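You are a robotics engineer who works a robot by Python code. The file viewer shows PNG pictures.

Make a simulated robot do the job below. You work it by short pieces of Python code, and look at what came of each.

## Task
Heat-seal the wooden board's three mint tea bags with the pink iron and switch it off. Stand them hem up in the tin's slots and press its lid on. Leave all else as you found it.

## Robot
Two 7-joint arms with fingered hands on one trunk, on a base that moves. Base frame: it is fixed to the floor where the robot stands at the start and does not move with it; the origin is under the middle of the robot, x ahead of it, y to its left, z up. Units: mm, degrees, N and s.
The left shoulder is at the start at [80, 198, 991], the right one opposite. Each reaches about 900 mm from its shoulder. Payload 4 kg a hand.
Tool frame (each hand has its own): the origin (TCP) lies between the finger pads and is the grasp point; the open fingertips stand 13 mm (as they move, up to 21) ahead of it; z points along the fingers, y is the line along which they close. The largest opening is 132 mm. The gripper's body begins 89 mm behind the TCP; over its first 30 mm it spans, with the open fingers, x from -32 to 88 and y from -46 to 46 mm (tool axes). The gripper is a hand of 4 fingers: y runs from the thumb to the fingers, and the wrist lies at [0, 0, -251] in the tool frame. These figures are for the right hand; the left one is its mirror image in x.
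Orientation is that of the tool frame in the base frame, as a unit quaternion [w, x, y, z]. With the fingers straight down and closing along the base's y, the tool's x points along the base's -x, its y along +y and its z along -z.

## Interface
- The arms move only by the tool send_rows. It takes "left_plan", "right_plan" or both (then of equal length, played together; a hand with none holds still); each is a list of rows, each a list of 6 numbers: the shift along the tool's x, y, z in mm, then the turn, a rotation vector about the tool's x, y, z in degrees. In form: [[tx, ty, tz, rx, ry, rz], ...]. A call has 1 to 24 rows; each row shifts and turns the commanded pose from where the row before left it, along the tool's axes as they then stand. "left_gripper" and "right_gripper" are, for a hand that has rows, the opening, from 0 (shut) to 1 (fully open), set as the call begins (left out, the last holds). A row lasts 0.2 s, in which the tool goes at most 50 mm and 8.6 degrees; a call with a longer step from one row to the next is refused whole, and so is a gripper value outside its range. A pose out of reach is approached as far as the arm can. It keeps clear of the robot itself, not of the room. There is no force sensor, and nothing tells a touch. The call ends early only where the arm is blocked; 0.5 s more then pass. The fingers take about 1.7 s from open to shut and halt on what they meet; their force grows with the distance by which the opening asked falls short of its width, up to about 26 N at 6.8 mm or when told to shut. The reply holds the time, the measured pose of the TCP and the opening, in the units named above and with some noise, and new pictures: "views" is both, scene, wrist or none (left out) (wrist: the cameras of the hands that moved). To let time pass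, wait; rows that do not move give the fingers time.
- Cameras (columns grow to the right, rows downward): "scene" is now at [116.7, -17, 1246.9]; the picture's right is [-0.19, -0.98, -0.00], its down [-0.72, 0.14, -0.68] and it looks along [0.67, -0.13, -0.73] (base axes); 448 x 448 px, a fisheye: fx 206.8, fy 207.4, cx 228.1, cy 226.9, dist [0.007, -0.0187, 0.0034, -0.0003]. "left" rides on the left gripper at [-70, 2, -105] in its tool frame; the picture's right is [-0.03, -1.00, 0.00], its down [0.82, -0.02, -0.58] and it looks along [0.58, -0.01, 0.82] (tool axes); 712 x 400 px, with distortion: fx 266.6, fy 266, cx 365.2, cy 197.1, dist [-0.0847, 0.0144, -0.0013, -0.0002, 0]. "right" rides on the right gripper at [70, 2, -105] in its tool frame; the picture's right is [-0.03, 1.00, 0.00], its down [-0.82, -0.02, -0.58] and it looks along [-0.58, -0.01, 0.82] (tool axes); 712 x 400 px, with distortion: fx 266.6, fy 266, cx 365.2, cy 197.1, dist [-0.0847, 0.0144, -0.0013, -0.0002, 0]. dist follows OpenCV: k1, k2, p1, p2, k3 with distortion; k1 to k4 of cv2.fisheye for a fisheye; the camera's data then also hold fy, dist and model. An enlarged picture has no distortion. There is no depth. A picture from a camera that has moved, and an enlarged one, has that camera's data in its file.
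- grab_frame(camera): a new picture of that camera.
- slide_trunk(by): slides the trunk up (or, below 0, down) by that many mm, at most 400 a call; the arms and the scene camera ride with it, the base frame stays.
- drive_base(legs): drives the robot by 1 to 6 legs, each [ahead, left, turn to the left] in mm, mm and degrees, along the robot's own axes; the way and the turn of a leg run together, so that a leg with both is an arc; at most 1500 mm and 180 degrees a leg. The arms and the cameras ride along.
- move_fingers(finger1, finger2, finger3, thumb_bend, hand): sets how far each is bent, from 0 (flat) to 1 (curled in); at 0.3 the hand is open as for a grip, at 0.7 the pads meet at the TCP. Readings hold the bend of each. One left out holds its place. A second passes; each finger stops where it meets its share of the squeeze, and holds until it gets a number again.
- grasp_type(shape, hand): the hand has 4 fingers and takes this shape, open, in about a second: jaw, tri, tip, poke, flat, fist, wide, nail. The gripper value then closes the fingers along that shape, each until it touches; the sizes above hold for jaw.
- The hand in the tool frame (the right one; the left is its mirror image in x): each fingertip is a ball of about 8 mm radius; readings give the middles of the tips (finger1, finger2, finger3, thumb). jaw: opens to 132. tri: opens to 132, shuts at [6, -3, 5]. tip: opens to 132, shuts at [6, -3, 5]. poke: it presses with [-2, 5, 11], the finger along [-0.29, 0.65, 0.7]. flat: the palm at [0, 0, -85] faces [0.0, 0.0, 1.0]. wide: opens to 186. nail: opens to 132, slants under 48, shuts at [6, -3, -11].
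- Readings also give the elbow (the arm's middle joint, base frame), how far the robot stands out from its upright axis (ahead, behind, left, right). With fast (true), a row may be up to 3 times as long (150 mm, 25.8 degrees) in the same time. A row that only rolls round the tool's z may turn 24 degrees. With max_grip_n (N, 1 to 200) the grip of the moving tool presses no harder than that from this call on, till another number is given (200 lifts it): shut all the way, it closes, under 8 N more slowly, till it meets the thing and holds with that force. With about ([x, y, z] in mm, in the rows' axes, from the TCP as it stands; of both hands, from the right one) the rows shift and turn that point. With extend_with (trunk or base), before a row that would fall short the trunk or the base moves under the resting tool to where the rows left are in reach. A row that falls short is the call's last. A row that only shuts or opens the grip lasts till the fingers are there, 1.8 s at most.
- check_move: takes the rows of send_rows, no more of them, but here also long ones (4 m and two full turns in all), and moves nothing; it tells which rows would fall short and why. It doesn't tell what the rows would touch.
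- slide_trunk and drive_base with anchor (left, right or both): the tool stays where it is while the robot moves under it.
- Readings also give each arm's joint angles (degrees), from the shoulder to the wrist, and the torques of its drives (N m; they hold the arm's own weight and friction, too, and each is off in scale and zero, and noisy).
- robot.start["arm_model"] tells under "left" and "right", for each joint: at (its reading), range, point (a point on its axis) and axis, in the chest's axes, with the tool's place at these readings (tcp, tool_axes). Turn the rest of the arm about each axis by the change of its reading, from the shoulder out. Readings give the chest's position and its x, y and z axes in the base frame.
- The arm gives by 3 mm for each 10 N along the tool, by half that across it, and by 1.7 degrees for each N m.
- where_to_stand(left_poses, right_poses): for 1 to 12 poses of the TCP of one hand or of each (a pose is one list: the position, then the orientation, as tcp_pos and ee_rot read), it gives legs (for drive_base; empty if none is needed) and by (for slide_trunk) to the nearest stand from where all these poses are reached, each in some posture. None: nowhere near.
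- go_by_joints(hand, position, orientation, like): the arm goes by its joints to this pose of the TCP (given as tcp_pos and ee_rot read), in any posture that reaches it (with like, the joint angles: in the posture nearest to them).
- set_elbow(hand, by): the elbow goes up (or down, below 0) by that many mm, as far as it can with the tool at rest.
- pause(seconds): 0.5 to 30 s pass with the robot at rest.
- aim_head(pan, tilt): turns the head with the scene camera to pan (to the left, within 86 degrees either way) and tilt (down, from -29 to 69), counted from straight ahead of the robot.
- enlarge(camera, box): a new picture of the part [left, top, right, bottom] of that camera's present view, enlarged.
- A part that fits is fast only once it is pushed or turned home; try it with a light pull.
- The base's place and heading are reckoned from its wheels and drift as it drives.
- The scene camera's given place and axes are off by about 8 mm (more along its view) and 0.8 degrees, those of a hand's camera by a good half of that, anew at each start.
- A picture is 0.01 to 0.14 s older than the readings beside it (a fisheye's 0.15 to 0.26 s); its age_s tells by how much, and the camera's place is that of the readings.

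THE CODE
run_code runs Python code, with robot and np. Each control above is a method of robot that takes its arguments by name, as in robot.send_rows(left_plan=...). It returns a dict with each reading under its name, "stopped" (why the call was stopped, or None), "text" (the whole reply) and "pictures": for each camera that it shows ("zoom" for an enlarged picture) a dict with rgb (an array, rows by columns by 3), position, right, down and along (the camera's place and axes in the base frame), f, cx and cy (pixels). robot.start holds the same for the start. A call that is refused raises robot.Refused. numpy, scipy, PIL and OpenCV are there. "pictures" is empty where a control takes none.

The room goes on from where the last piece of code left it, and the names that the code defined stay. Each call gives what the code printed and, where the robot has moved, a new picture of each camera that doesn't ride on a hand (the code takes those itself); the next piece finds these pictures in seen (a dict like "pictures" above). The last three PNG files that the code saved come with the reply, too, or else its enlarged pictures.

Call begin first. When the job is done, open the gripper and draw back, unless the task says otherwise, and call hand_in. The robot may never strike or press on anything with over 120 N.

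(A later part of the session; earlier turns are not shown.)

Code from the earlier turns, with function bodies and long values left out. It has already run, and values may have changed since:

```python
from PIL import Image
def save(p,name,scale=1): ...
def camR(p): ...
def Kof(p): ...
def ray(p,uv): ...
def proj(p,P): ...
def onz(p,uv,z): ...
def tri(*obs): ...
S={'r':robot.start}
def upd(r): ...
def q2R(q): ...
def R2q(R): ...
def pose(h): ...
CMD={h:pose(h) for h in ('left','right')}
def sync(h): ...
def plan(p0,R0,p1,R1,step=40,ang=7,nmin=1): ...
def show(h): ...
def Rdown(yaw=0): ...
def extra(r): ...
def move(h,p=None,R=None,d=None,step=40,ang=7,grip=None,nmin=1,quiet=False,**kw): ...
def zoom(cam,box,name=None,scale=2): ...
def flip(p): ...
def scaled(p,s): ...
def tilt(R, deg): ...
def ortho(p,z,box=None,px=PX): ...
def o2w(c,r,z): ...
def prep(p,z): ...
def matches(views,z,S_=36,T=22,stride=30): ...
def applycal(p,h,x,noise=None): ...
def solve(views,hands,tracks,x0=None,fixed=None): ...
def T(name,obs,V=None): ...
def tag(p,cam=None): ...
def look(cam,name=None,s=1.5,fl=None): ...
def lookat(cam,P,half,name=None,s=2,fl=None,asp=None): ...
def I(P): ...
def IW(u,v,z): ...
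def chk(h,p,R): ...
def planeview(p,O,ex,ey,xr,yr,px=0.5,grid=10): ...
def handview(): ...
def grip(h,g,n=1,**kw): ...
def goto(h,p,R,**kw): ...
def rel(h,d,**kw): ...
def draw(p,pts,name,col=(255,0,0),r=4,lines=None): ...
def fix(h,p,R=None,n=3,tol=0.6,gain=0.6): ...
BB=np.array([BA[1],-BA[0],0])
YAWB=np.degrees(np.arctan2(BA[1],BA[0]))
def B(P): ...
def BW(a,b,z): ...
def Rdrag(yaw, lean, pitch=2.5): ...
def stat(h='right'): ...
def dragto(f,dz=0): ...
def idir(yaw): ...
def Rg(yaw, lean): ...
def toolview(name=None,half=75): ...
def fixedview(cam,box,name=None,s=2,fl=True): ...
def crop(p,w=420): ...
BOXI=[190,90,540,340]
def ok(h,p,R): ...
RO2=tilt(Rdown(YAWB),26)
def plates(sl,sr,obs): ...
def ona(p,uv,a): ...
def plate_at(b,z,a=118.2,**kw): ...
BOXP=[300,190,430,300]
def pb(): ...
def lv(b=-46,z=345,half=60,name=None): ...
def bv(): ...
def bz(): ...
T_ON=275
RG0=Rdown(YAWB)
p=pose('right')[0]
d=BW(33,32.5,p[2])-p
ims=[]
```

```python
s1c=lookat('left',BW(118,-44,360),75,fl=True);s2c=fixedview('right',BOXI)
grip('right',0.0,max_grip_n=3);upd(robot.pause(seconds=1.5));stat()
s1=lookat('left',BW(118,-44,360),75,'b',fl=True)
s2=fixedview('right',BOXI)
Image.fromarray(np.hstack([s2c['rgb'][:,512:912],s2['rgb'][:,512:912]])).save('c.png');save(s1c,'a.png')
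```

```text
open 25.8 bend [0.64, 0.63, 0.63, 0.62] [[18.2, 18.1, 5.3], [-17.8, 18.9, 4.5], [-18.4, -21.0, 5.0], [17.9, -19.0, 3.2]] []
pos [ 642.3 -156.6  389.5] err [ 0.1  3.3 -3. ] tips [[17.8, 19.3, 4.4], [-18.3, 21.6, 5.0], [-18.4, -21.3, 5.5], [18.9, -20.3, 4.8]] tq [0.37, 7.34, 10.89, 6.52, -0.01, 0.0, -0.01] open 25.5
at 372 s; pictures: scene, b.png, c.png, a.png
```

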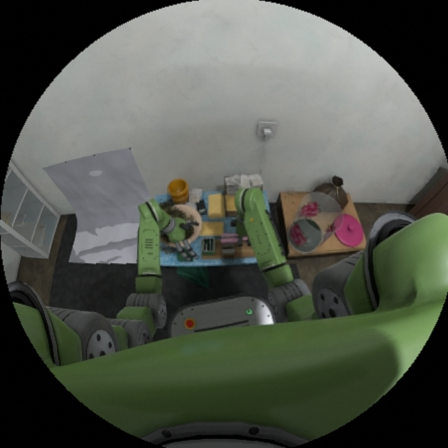

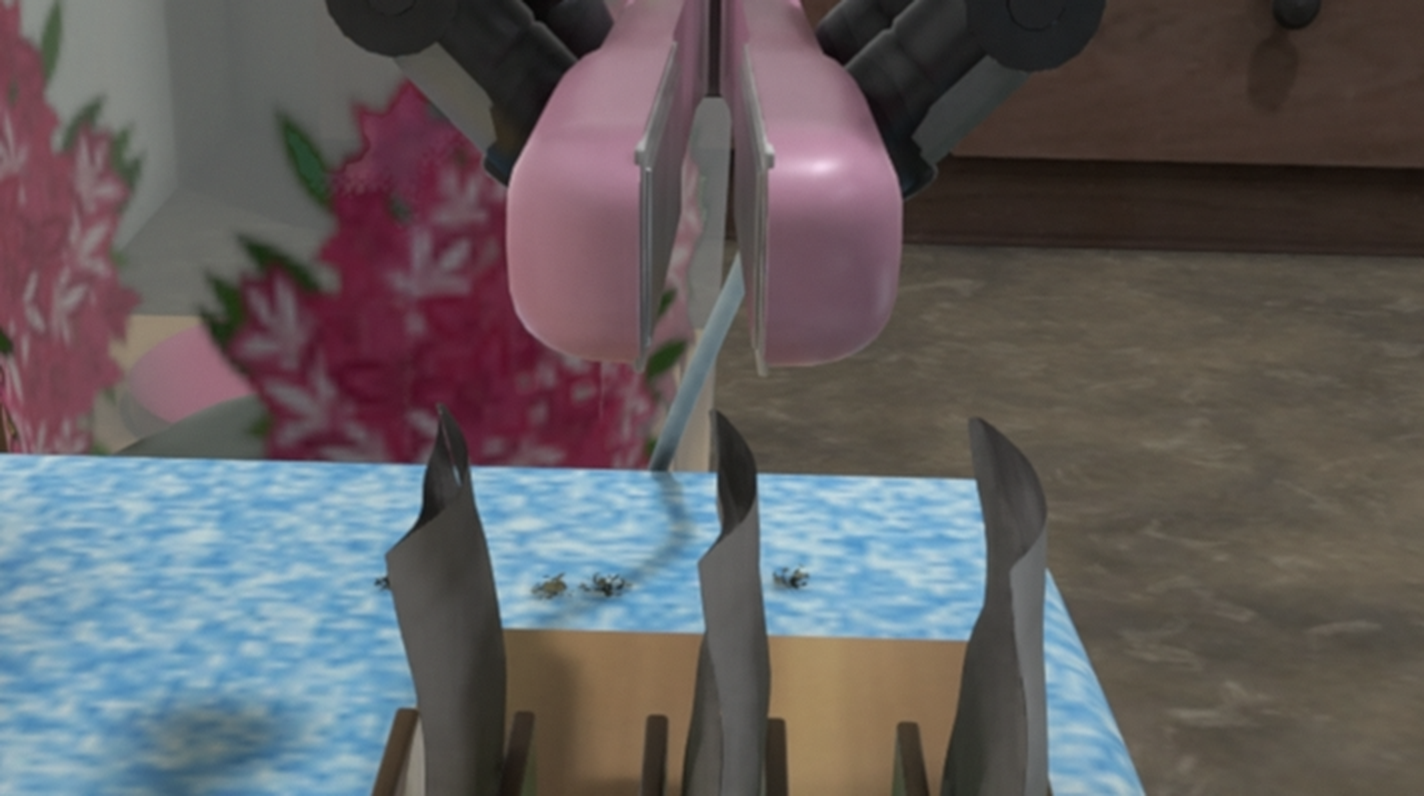

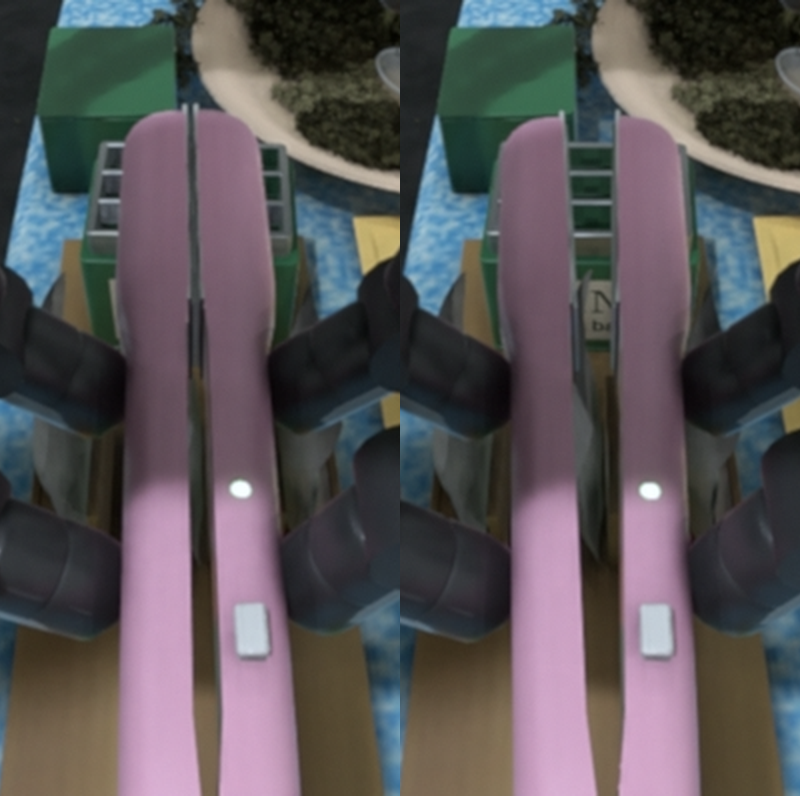

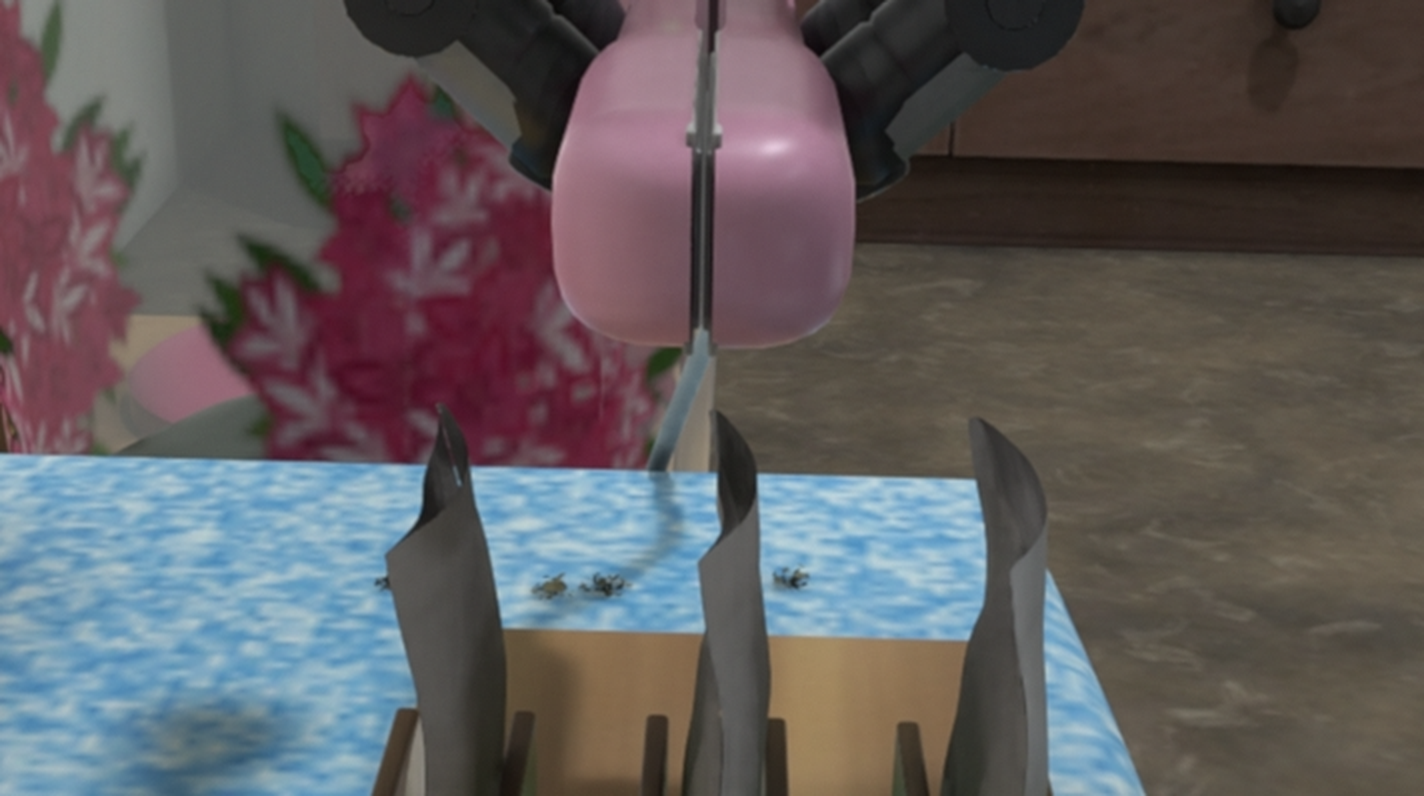

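```python
o=plates(s1,s2,{'ft':((642,154),(729,110)),'nt':((769,156),(674,113)),'fi':((676,45),(729,300)),'ni':((746,45),(687,303))})
oc=plates(s1c,s2c,{'t':((704,137),(703,104)),'i':((707,32),(707,300))})
print('bottom open',ona(s1,(641,370),B(o['ft'])[0]),ona(s1,(762,373),B(o['nt'])[0]),'closed',ona(s1c,(701,353),B(oc['t'])[0]))
print('bag3',ona(s1,(387,552),143.2),ona(s1,(440,404),93.3))
print('bag2',ona(s1,(700,562),143.4),ona(s1,(715,409),92.8))
print('bag1',ona(s1,(1013,567),143.3),ona(s1,(973,418),93.1))
```

```text
ft [146.7 -38.8 391.9] tool [-86.7  -5.2  -2.1] [1. 1.]
nt [146.3 -50.5 391.8] tool [-86.3   6.5  -2. ] [1. 1.]
fi [ 89.3 -40.6 392.1] tool [-29.3  -3.3  -2.5] [0.9 0.9]
ni [ 88.8 -48.1 392.1] tool [-28.8   4.3  -2.5] [1.3 1.3]
t [146.5 -44.3 393.5] tool [-86.5   0.4  -3.6] [1.1 1.1]
i [ 88.  -44.2 393.3] tool [-28.    0.3  -3.7] [0.7 0.7]
bottom open [146.7 -39.9 371.7] [146.3 -51.6 371.6] closed [146.5 -45.7 373.4]
bag3 [143.2 -14.2 351.1] [ 93.3 -14.1 351.2]
bag2 [143.4 -46.1 351.1] [ 92.8 -47.  351.3]
bag1 [143.3 -77.9 351.5] [ 93.1 -77.9 351.2]
at 372 s; pictures: none, as the robot has not moved
```

```python
RS=Rdown(YAWB);TB=B(pose('right')[0]);print(TB)
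SEALB={3:TB[1]+27.2,2:TB[1]-5.1,1:TB[1]-36.5};SEALA=60.8;SEALZ=359.1
def over(n,z,tol=0.6,**kw):
    t=BW(SEALA,SEALB[n],z)
    e=CMD['right'][0]-pose('right')[0]
    move('right',t+e,CMD['right'][1],quiet=True,**kw);fix('right',t,RS,n=4,tol=tol,gain=0.5);print('B',B(pose('right')[0]),'want',B(t))
over(2,375,step=5)
a=lv(-48,350,60,'a')
over(2,SEALZ,step=2.5)
b=lv(-48,345,60,'b')
c=fixedview('right',BOXP,'c')
```

```text
[ 60.  -43.8 389.5]
right at [ 637.4 -155.9  374.5] off [-0.  -0.9 -0.5] rot [0.  0.  0.1]
B [ 59.9 -48.7 374.5] want [ 60.8 -48.9 375. ]
right at [ 636.4 -153.9  358.2] off [-1.   1.1 -0.9] rot [-0.1  0.1 -0.4]
B [ 61.7 -50.  358.2] want [ 60.8 -48.9 359.1]
at 379 s; pictures: scene, a.png, b.png, c.png
```

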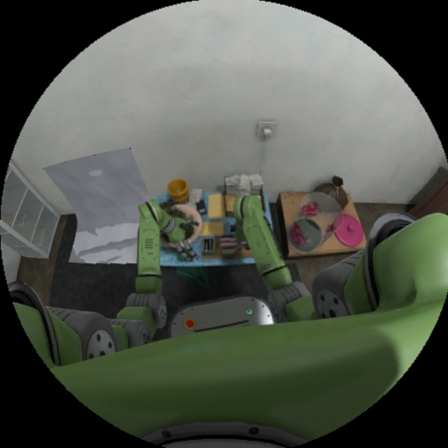

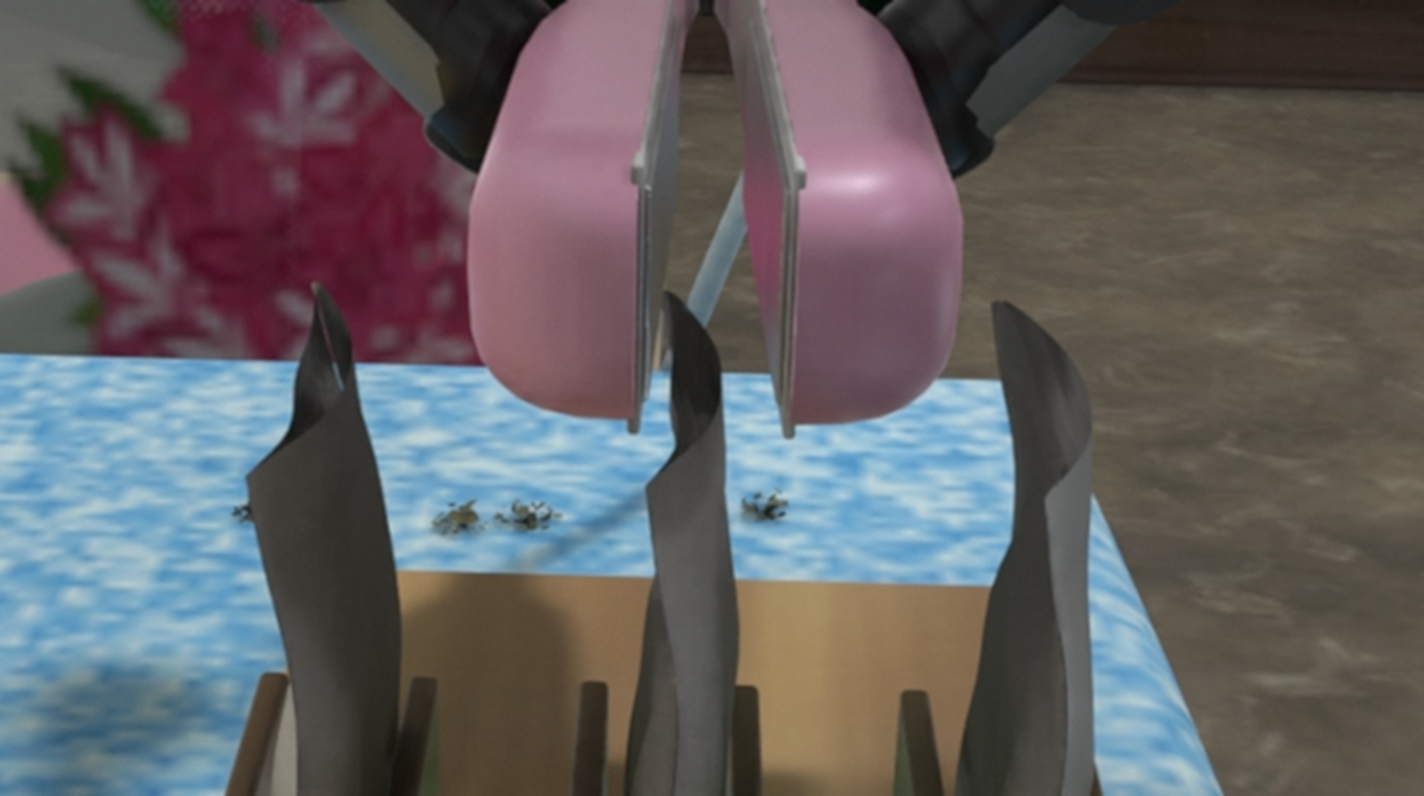

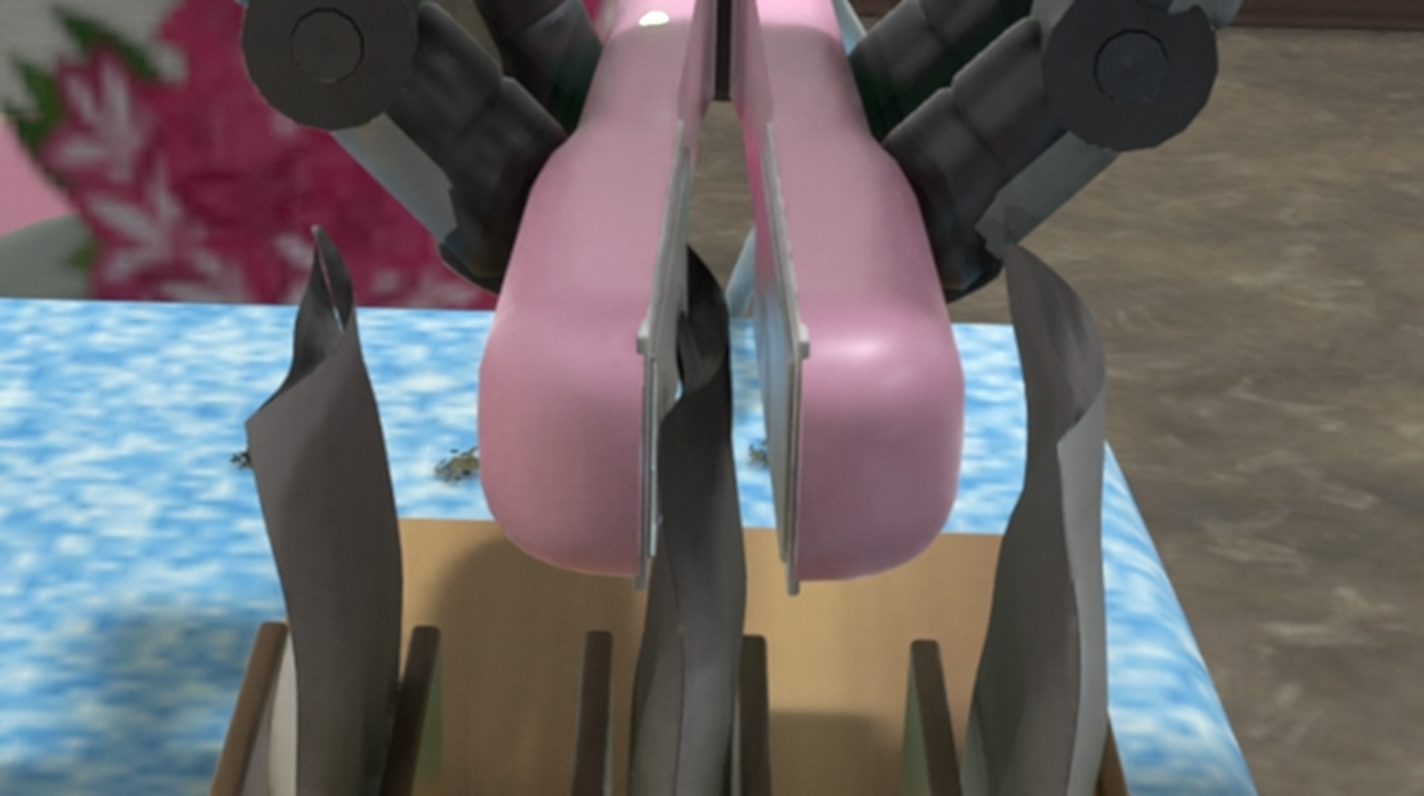

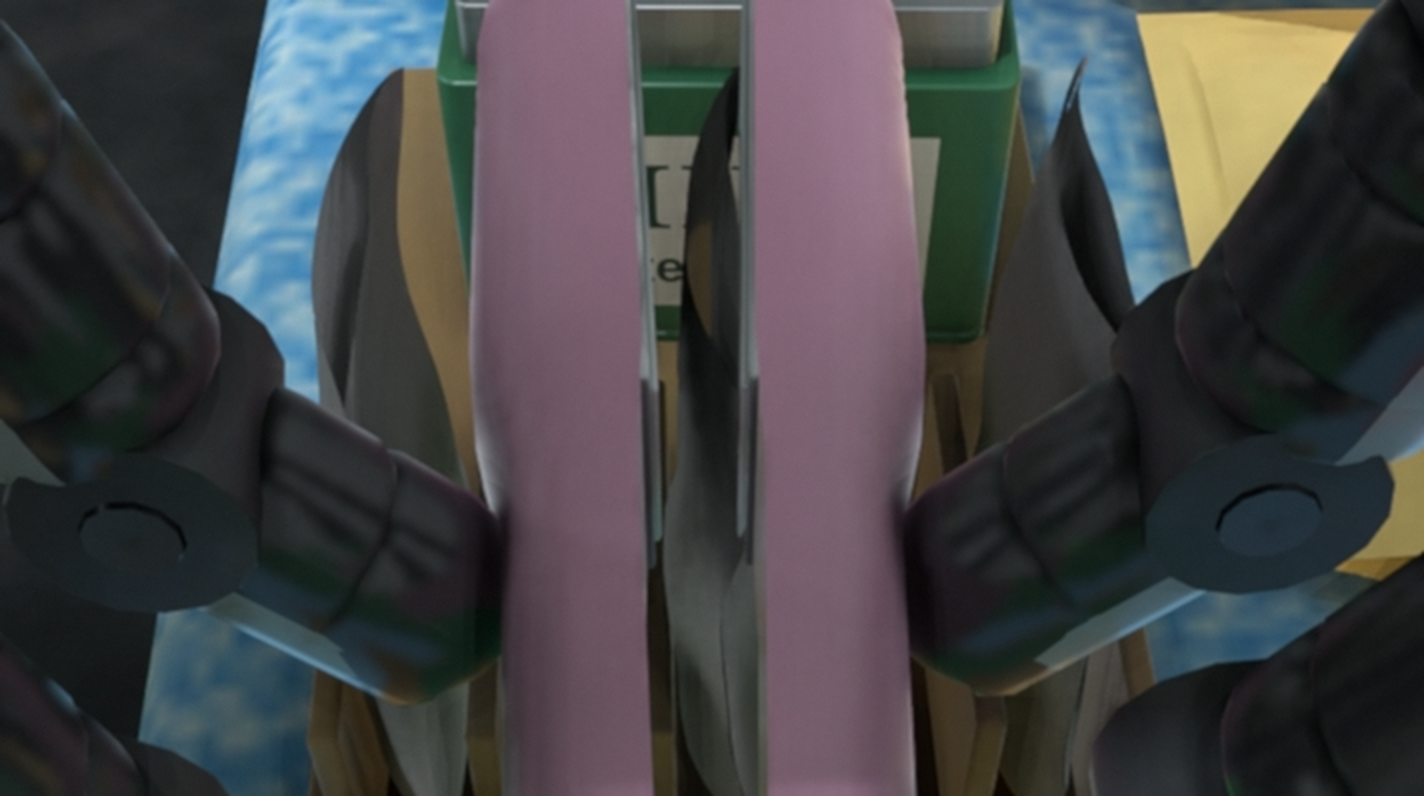

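```python
def clamp(n,hold,name='a'):
    b_={3:-18,2:-48,1:-80}[n];ims=[lv(b_,345,60)]
    t0=S['r']['time']
    r=grip('right',0.0,max_grip_n=200);t1=r['time']
    if hold: r=upd(robot.pause(seconds=hold))
    ims.append(lv(b_,345,60))
    r=grip('right',0.0,max_grip_n=3);t2=r['time']
    r=upd(robot.pause(seconds=1));ims.append(lv(b_,345,60))
    print('times',t0,t1,t2,r['time'])
    Image.fromarray(np.hstack([crop(p,560) for p in ims])).save(name+'.png')
clamp(2,1.2)
move('right',d=[0,0,28],step=4,quiet=True)
b=lv(-48,340,70,'b')
```

```text
open 24.2 bend [0.65, 0.65, 0.66, 0.63] [[17.9, 16.6, 3.7], [-18.2, 16.9, 3.9], [-17.6, -17.1, 2.6], [18.8, -17.0, 4.4]] []
open 23.2 bend [0.65, 0.64, 0.64, 0.63] [[17.9, 16.6, 3.7], [-18.1, 18.5, 3.9], [-18.4, -17.5, 4.0], [18.6, -18.2, 5.8]] []
times 379.2 379.9 382.0 383.0
at 385 s; pictures: scene, a.png, b.png
```

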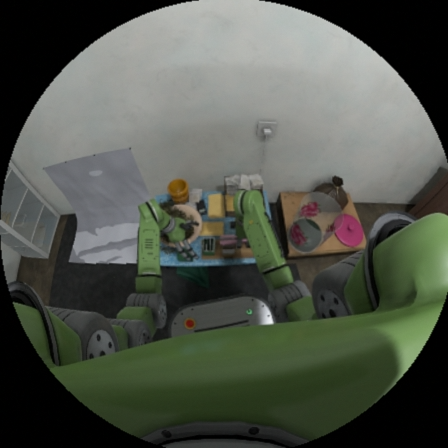

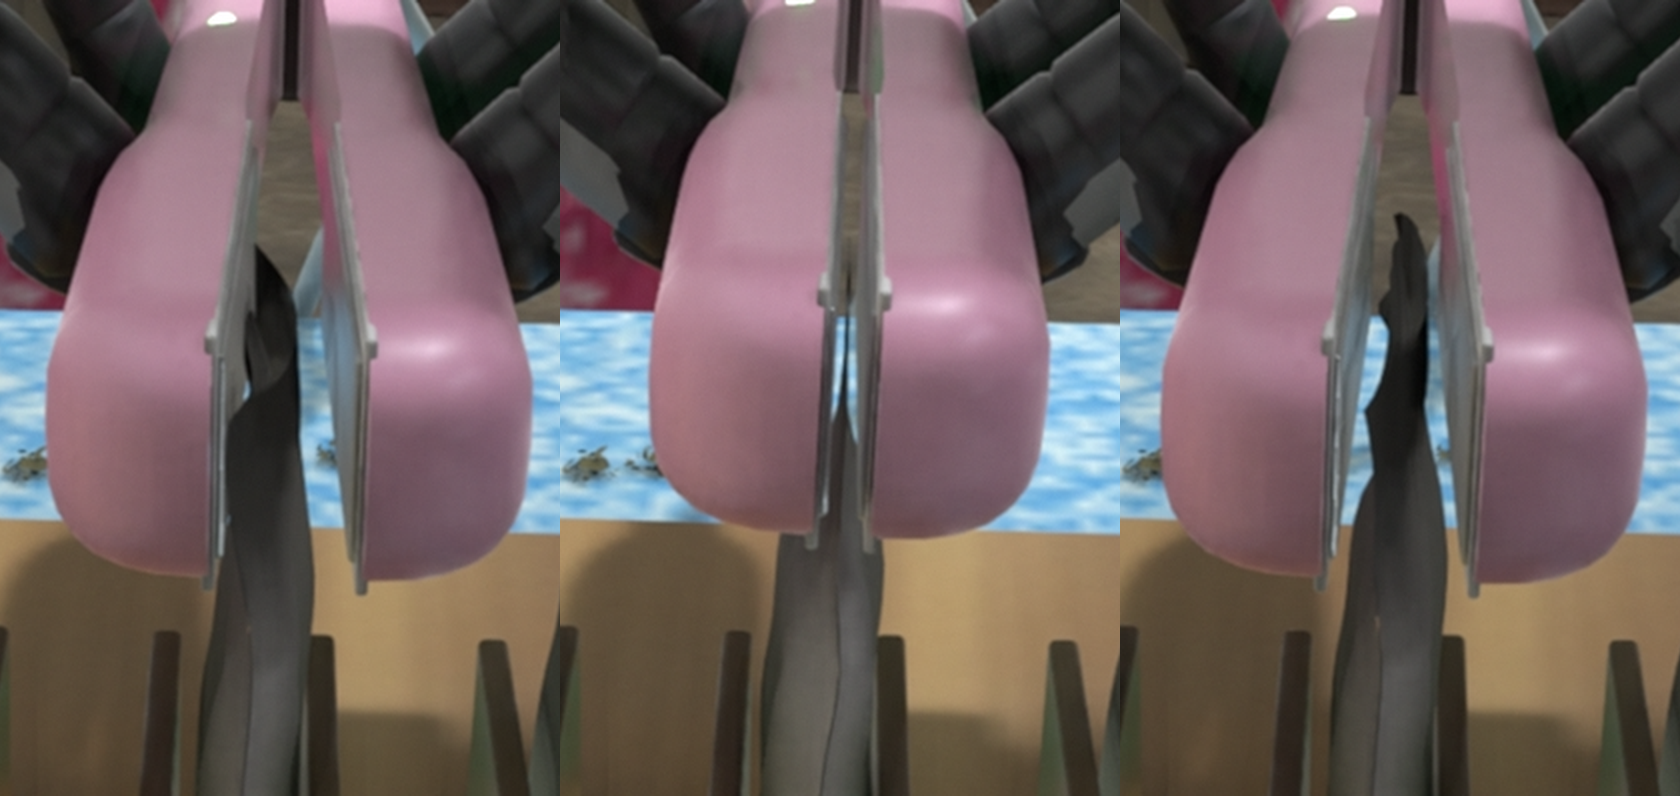

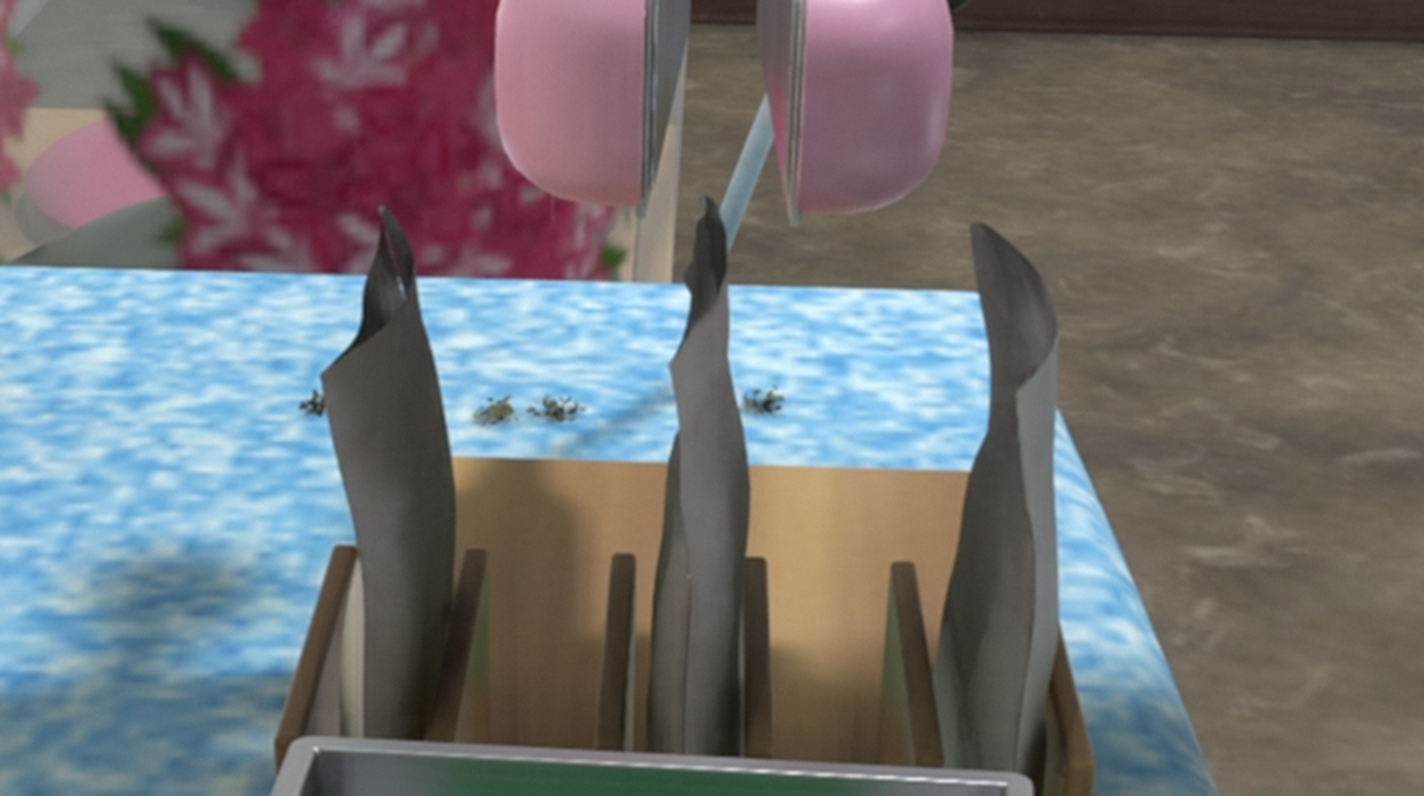

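```python
grip('right',0.0,max_grip_n=7)
move('right',BW(10,-10,405),step=10,quiet=True)
move('left',BW(190,-110,405),tilt(Rdown(YAWB+50),5),step=20,ang=5,quiet=True)
a=lookat('left',BW(118,-48,335),62,'a',fl=True)
print(B(a['position']))
b=lookat('scene',BW(118,-48,335),75,'b',asp=1)
```

```text
open 23.6 bend [0.65, 0.65, 0.64, 0.63] [[18.1, 16.7, 5.4], [-17.5, 17.7, 3.7], [-18.2, -17.8, 4.7], [18.4, -18.0, 5.0]] []
[ 239.5 -173.9  509.8]
at 390 s; pictures: scene, a.png, b.png
```

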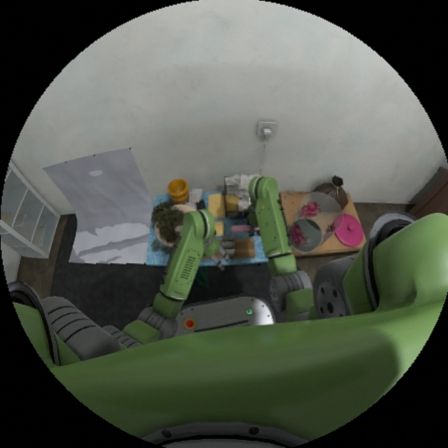

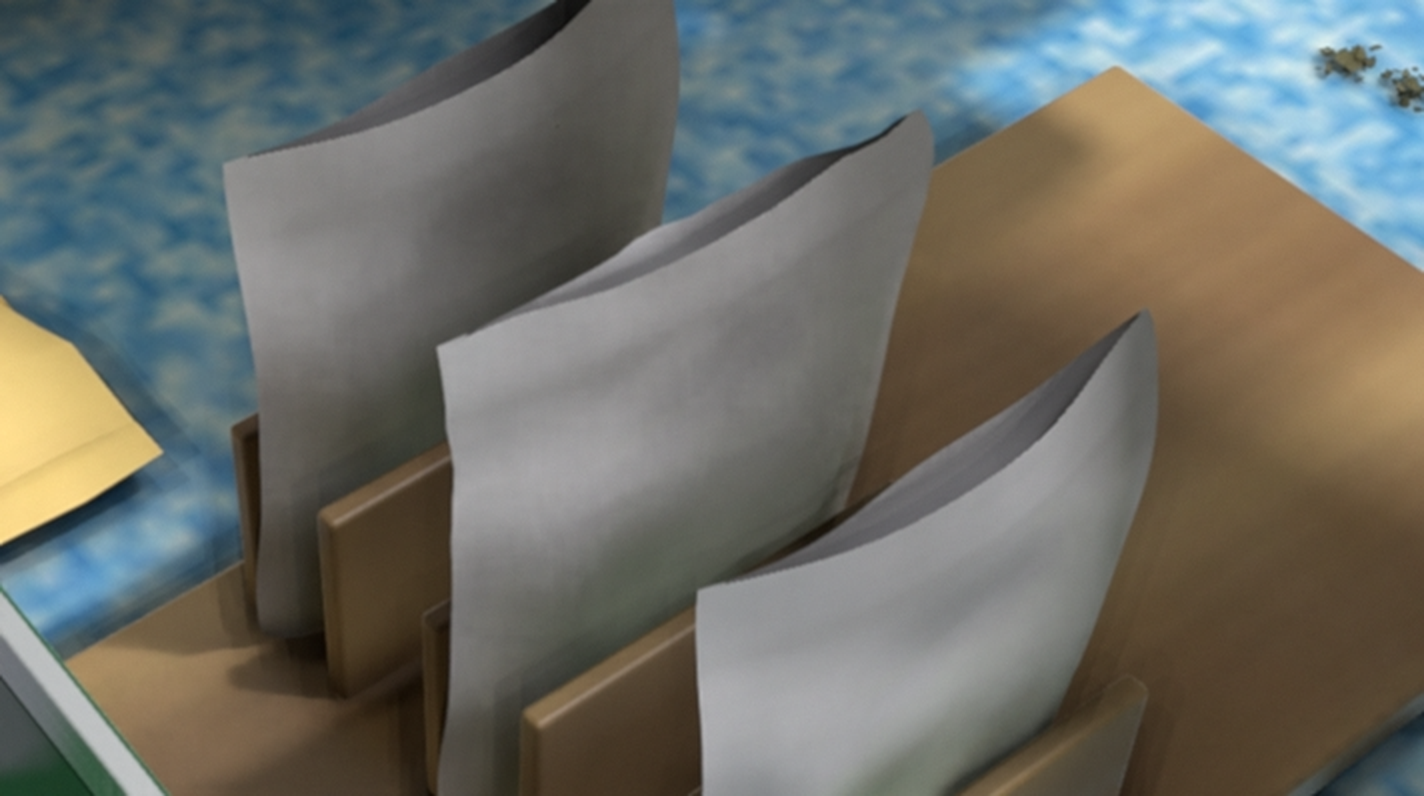

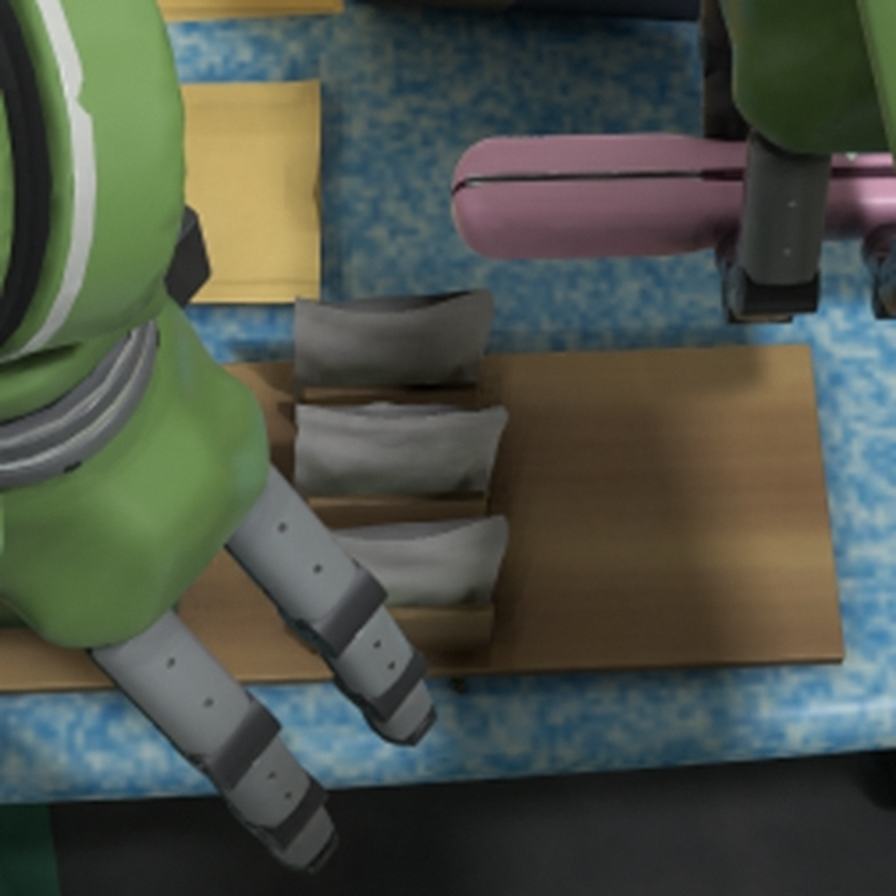

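```python
move('left',BW(265,-40,415),RO2,step=20,ang=5,quiet=True)
goto('left',BW(265,-16,372),RO2,step=15)
move('right',BW(SEALA,SEALB[3],392),step=10,quiet=True)
over(3,382,step=5)
s1c=lookat('left',BW(118,-17,360),60,'a',fl=True)
grip('right',0.0,max_grip_n=3);upd(robot.pause(seconds=1.5));stat()
s1=lookat('left',BW(118,-17,360),60,'b',fl=True)
```

```text
['left hand out of reach, approached as far as the arm can: row 4 (row 4: joint 5 at its end (1 is at the shoulder); short by 6.0 mm and 0.0 degrees)', "left joints allow a turn about the tool's z of: [130.0, -210.0]"]
left t 394.1 pos [702.9  42.7 378.5] err [0. 0. 0.] rot err [0. 0. 0.] open 131.6
Traceback (most recent call last):
  File "code82", line 3, in <module>
    goto('left',BW(265,-16,372),RO2,step=15)
    ~~~~^^^^^^^^^^^^^^^^^^^^^^^^^^^^^^^^^^^^
  File "code25", line 13, in goto
    move(h,p,R,quiet=True,**kw);fix(h,p,R)
    ~~~~^^^^^^^^^^^^^^^^^^^^^^^
  File "code5", line 20, in move
    print(ex); sync(h); show(h); raise RuntimeError('move fell short')
                                 ^^^^^^^^^^^^^^^^^^^^^^^^^^^^^^^^^^^^^
RuntimeError: move fell short
at 394 s; pictures: scene
```

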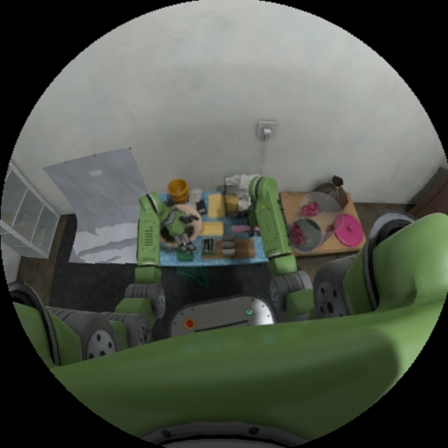

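```python
RO2=tilt(Rdown(YAWB),23)
move('left',BW(266,-16,376),RO2,step=15,ang=3)
move('right',BW(SEALA,SEALB[3],392),step=10,quiet=True)
over(3,382,step=5)
s1c=lookat('left',BW(118,-17,360),60,'a',fl=True)
grip('right',0.0,max_grip_n=3);upd(robot.pause(seconds=1.5));stat()
s1=lookat('left',BW(118,-17,360),60,'b',fl=True)
```

```text
["left joints allow a turn about the tool's z of: [130.0, -210.0]"]
left t 394.8 pos [702.3  42.9 375.1] err [-1.8  1.  -0.9] rot err [-0.1  0.1 -0.3] open 131.6
right at [ 668.7 -159.6  380.1] off [-0.5  0.8 -1.9] rot [-0.1 -0.2 -0. ]
B [ 61.5 -17.2 380.1] want [ 60.8 -16.6 382. ]
open 24.8 bend [0.64, 0.63, 0.63, 0.63] [[18.6, 18.1, 4.9], [-17.8, 18.9, 4.9], [-17.3, -19.6, 5.5], [19.0, -19.1, 3.4]] []
pos [ 668.8 -159.5  380.1] err [-0.1  3.6 -3.7] tips [[17.7, 19.4, 5.6], [-17.9, 21.1, 4.9], [-18.4, -21.2, 4.7], [18.7, -19.6, 3.9]] tq [0.08, 8.76, 11.06, 6.73, 0.0, -0.01, 0.01] open 27.0
at 401 s; pictures: scene, a.png, b.png
```

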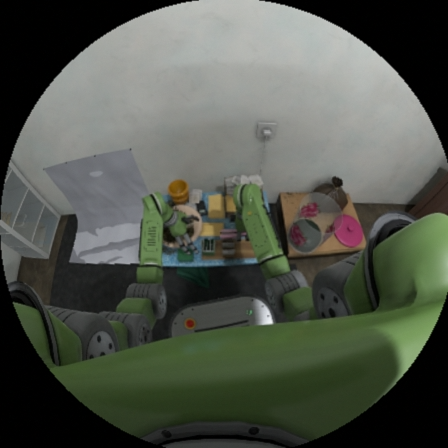

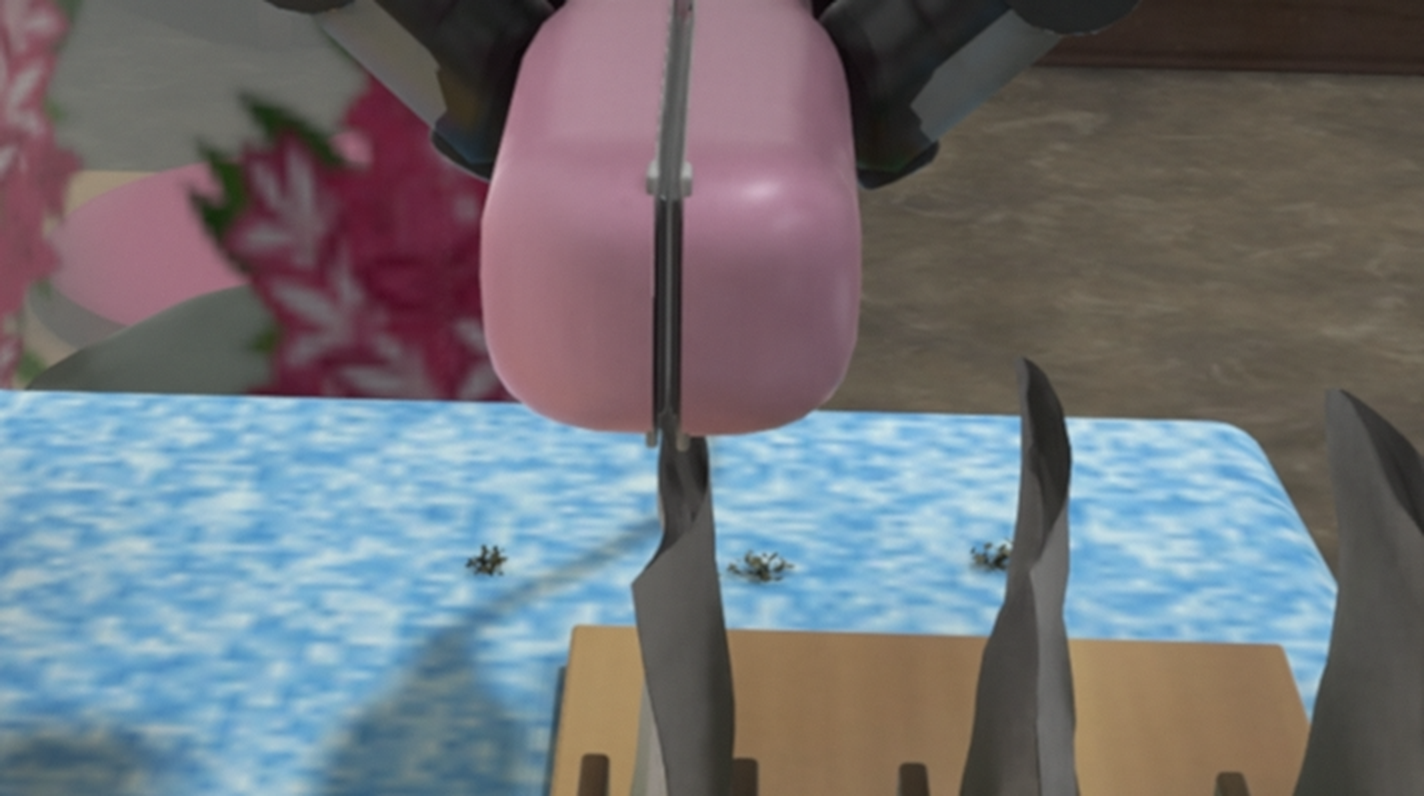

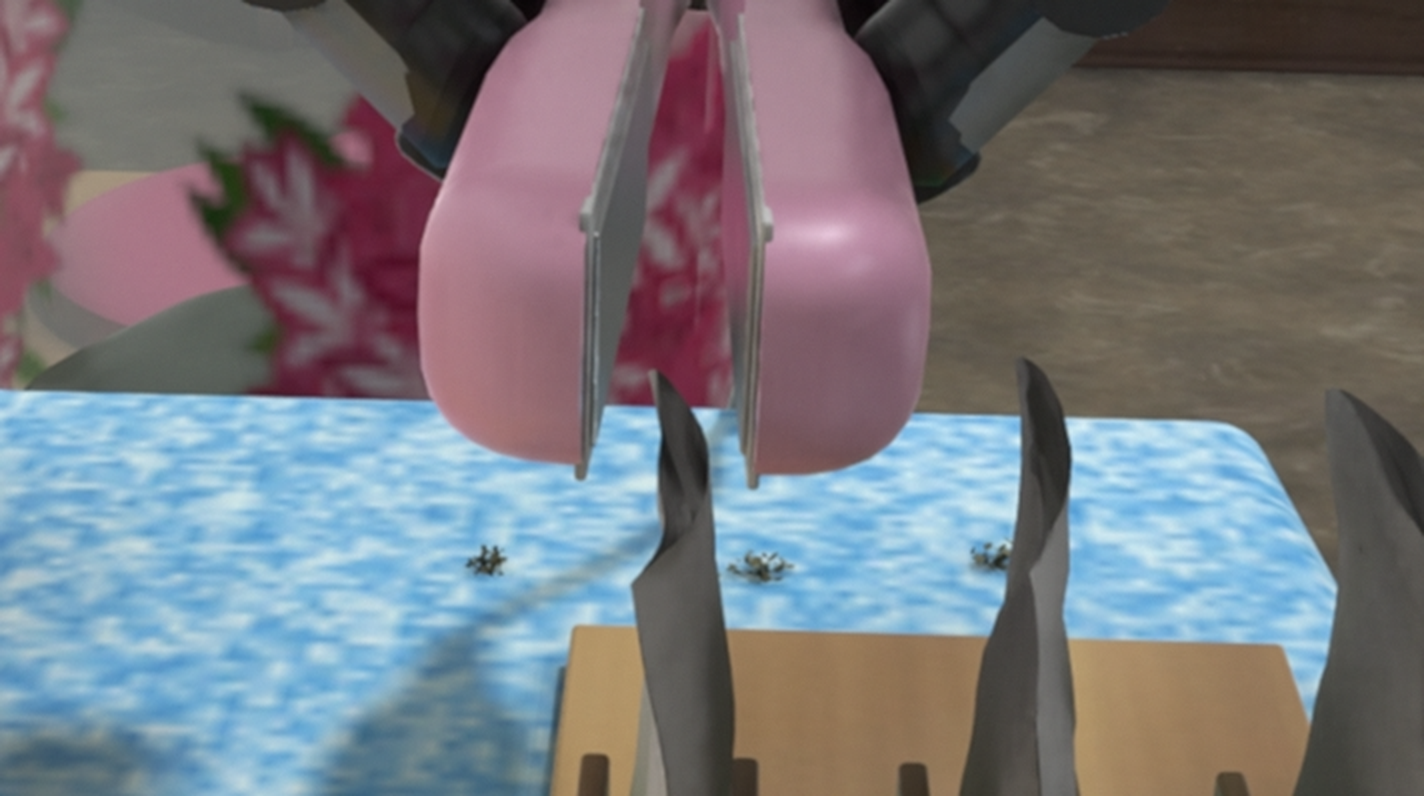

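```python
TB=B(pose('right')[0]);at=TB[0]+86.5
cb=ona(s1c,(667,447),at);ct=ona(s1c,(669,180),at);ob=ona(s1,(667,484),at)
cl=ona(s1,(633,583),143.2);cr=ona(s1,(652,370),93.3)
print(TB,'closed',cb,ct,'open',ob,'bag3',cl,cr,'bag2',ona(s1,(1030,570),143.4),ona(s1,(1022,357),92.8))
db=(cl[1]+cr[1])/2-4.2-cb[1];top=(cl[2]+cr[2])/2
SEALB[3]=TB[1]+db;Z3=TB[2]-(cb[2]-(top-6.8));print(db,Z3)
over(3,Z3,step=2.5)
a=lv(-17,345,60,'a')
c=fixedview('right',BOXP,'b')
```

```text
[ 61.6 -17.2 380.1] closed [148.1 -16.5 366.8] [148.1 -16.3 387.1] open [148.1 -16.6 363.9] bag3 [143.2 -14.  353.6] [ 93.3 -14.  353.9] bag2 [143.4 -45.5 355.8] [ 92.8 -48.5 356. ]
-1.6133809414670104 360.20164137541104
right at [ 666.1 -159.5  359.8] off [-1.   0.5 -0.4] rot [-0.1  0.1 -0. ]
B [ 61.1 -19.8 359.8] want [ 60.8 -18.8 360.2]
at 405 s; pictures: scene, a.png, b.png
```

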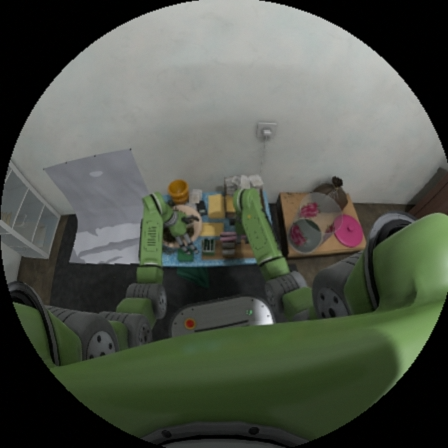

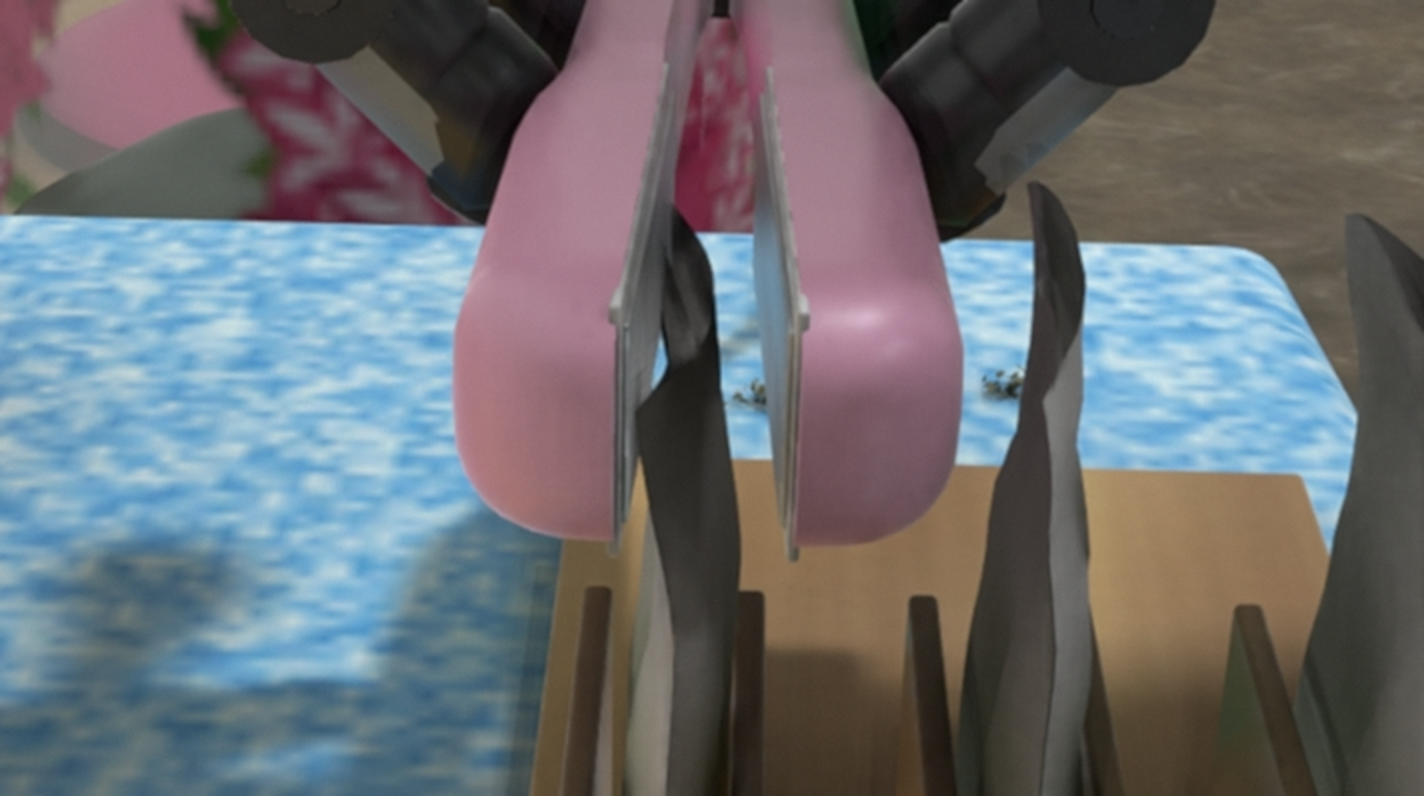

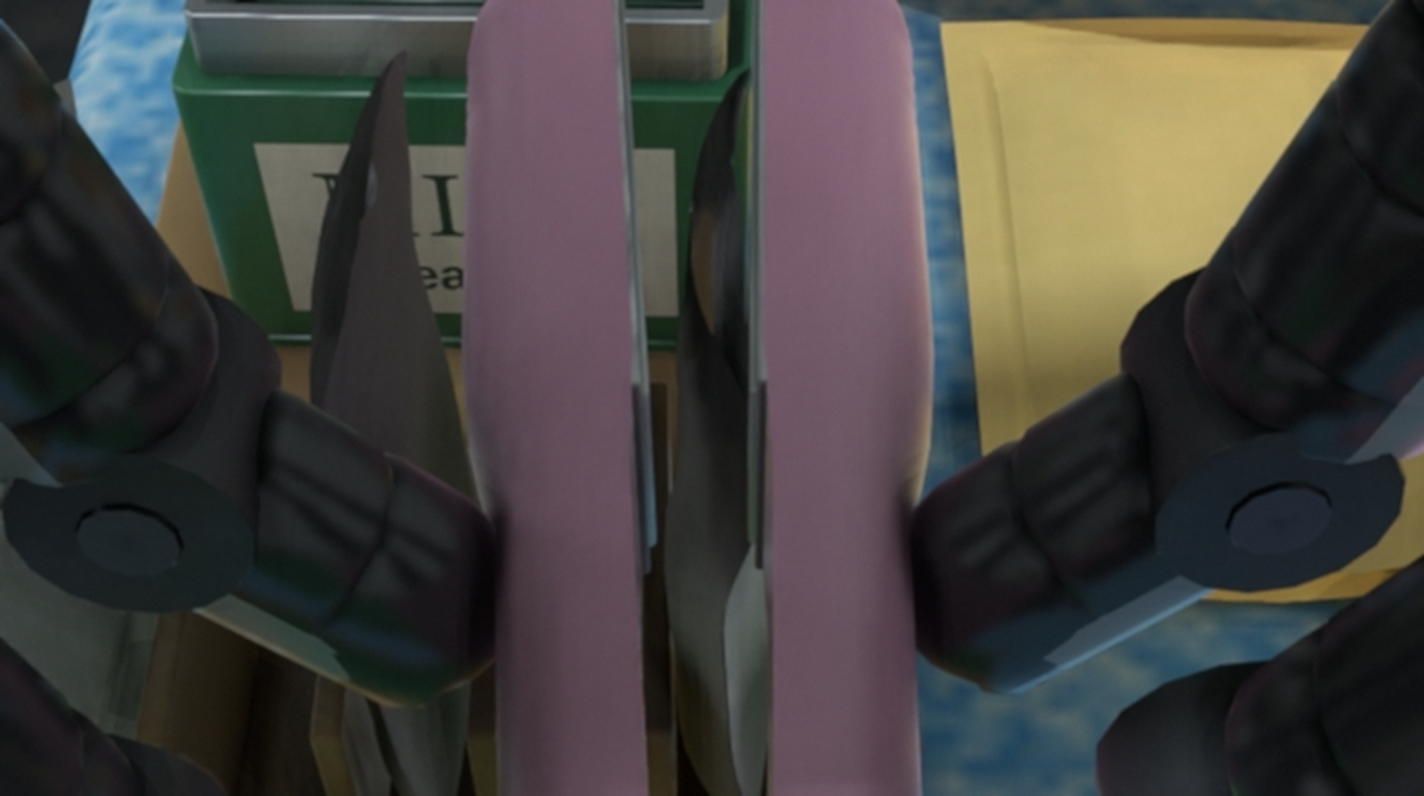

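```python
def clamp(n,holds,name='a'):
    b_={3:-18,2:-48,1:-80}[n]
    uv=proj(robot.grab_frame(camera='left')['pictures']['left'],BW(118,b_,347));box=[int(uv[0]-55),int(uv[1]-31),int(uv[0]+55),int(uv[1]+31)]
    f=lambda: crop(fixedview('left',box),280)
    ims=[f()];ts=[S['r']['time']]
    r=grip('right',0.0,max_grip_n=200);ts.append(r['time']);ims.append(f())
    for h in holds:
        r=upd(robot.pause(seconds=h));ts.append(r['time']);ims.append(f())
    r=grip('right',0.0,max_grip_n=3);ts.append(r['time']);ims.append(f())
    r=upd(robot.pause(seconds=1));ts.append(r['time']);ims.append(f())
    print('times',ts)
    Image.fromarray(np.hstack(ims)).save(name+'.png')
clamp(3,[1.5,1.7])
move('right',d=[0,0,28],step=4,quiet=True)
b=lv(-30,340,70,'b')
```

```text
open 25.3 bend [0.66, 0.66, 0.65, 0.63] [[18.5, 17.1, 4.5], [-18.1, 16.5, 3.3], [-18.7, -18.4, 4.7], [19.6, -16.3, 5.3]] []
open 23.6 bend [0.64, 0.64, 0.64, 0.63] [[18.6, 17.8, 5.0], [-18.7, 18.2, 3.4], [-18.7, -18.4, 4.7], [19.3, -17.6, 3.6]] []
times [405.3, 406.0, 407.7, 409.6, 410.2, 411.2]
at 413 s; pictures: scene, a.png, b.png
```

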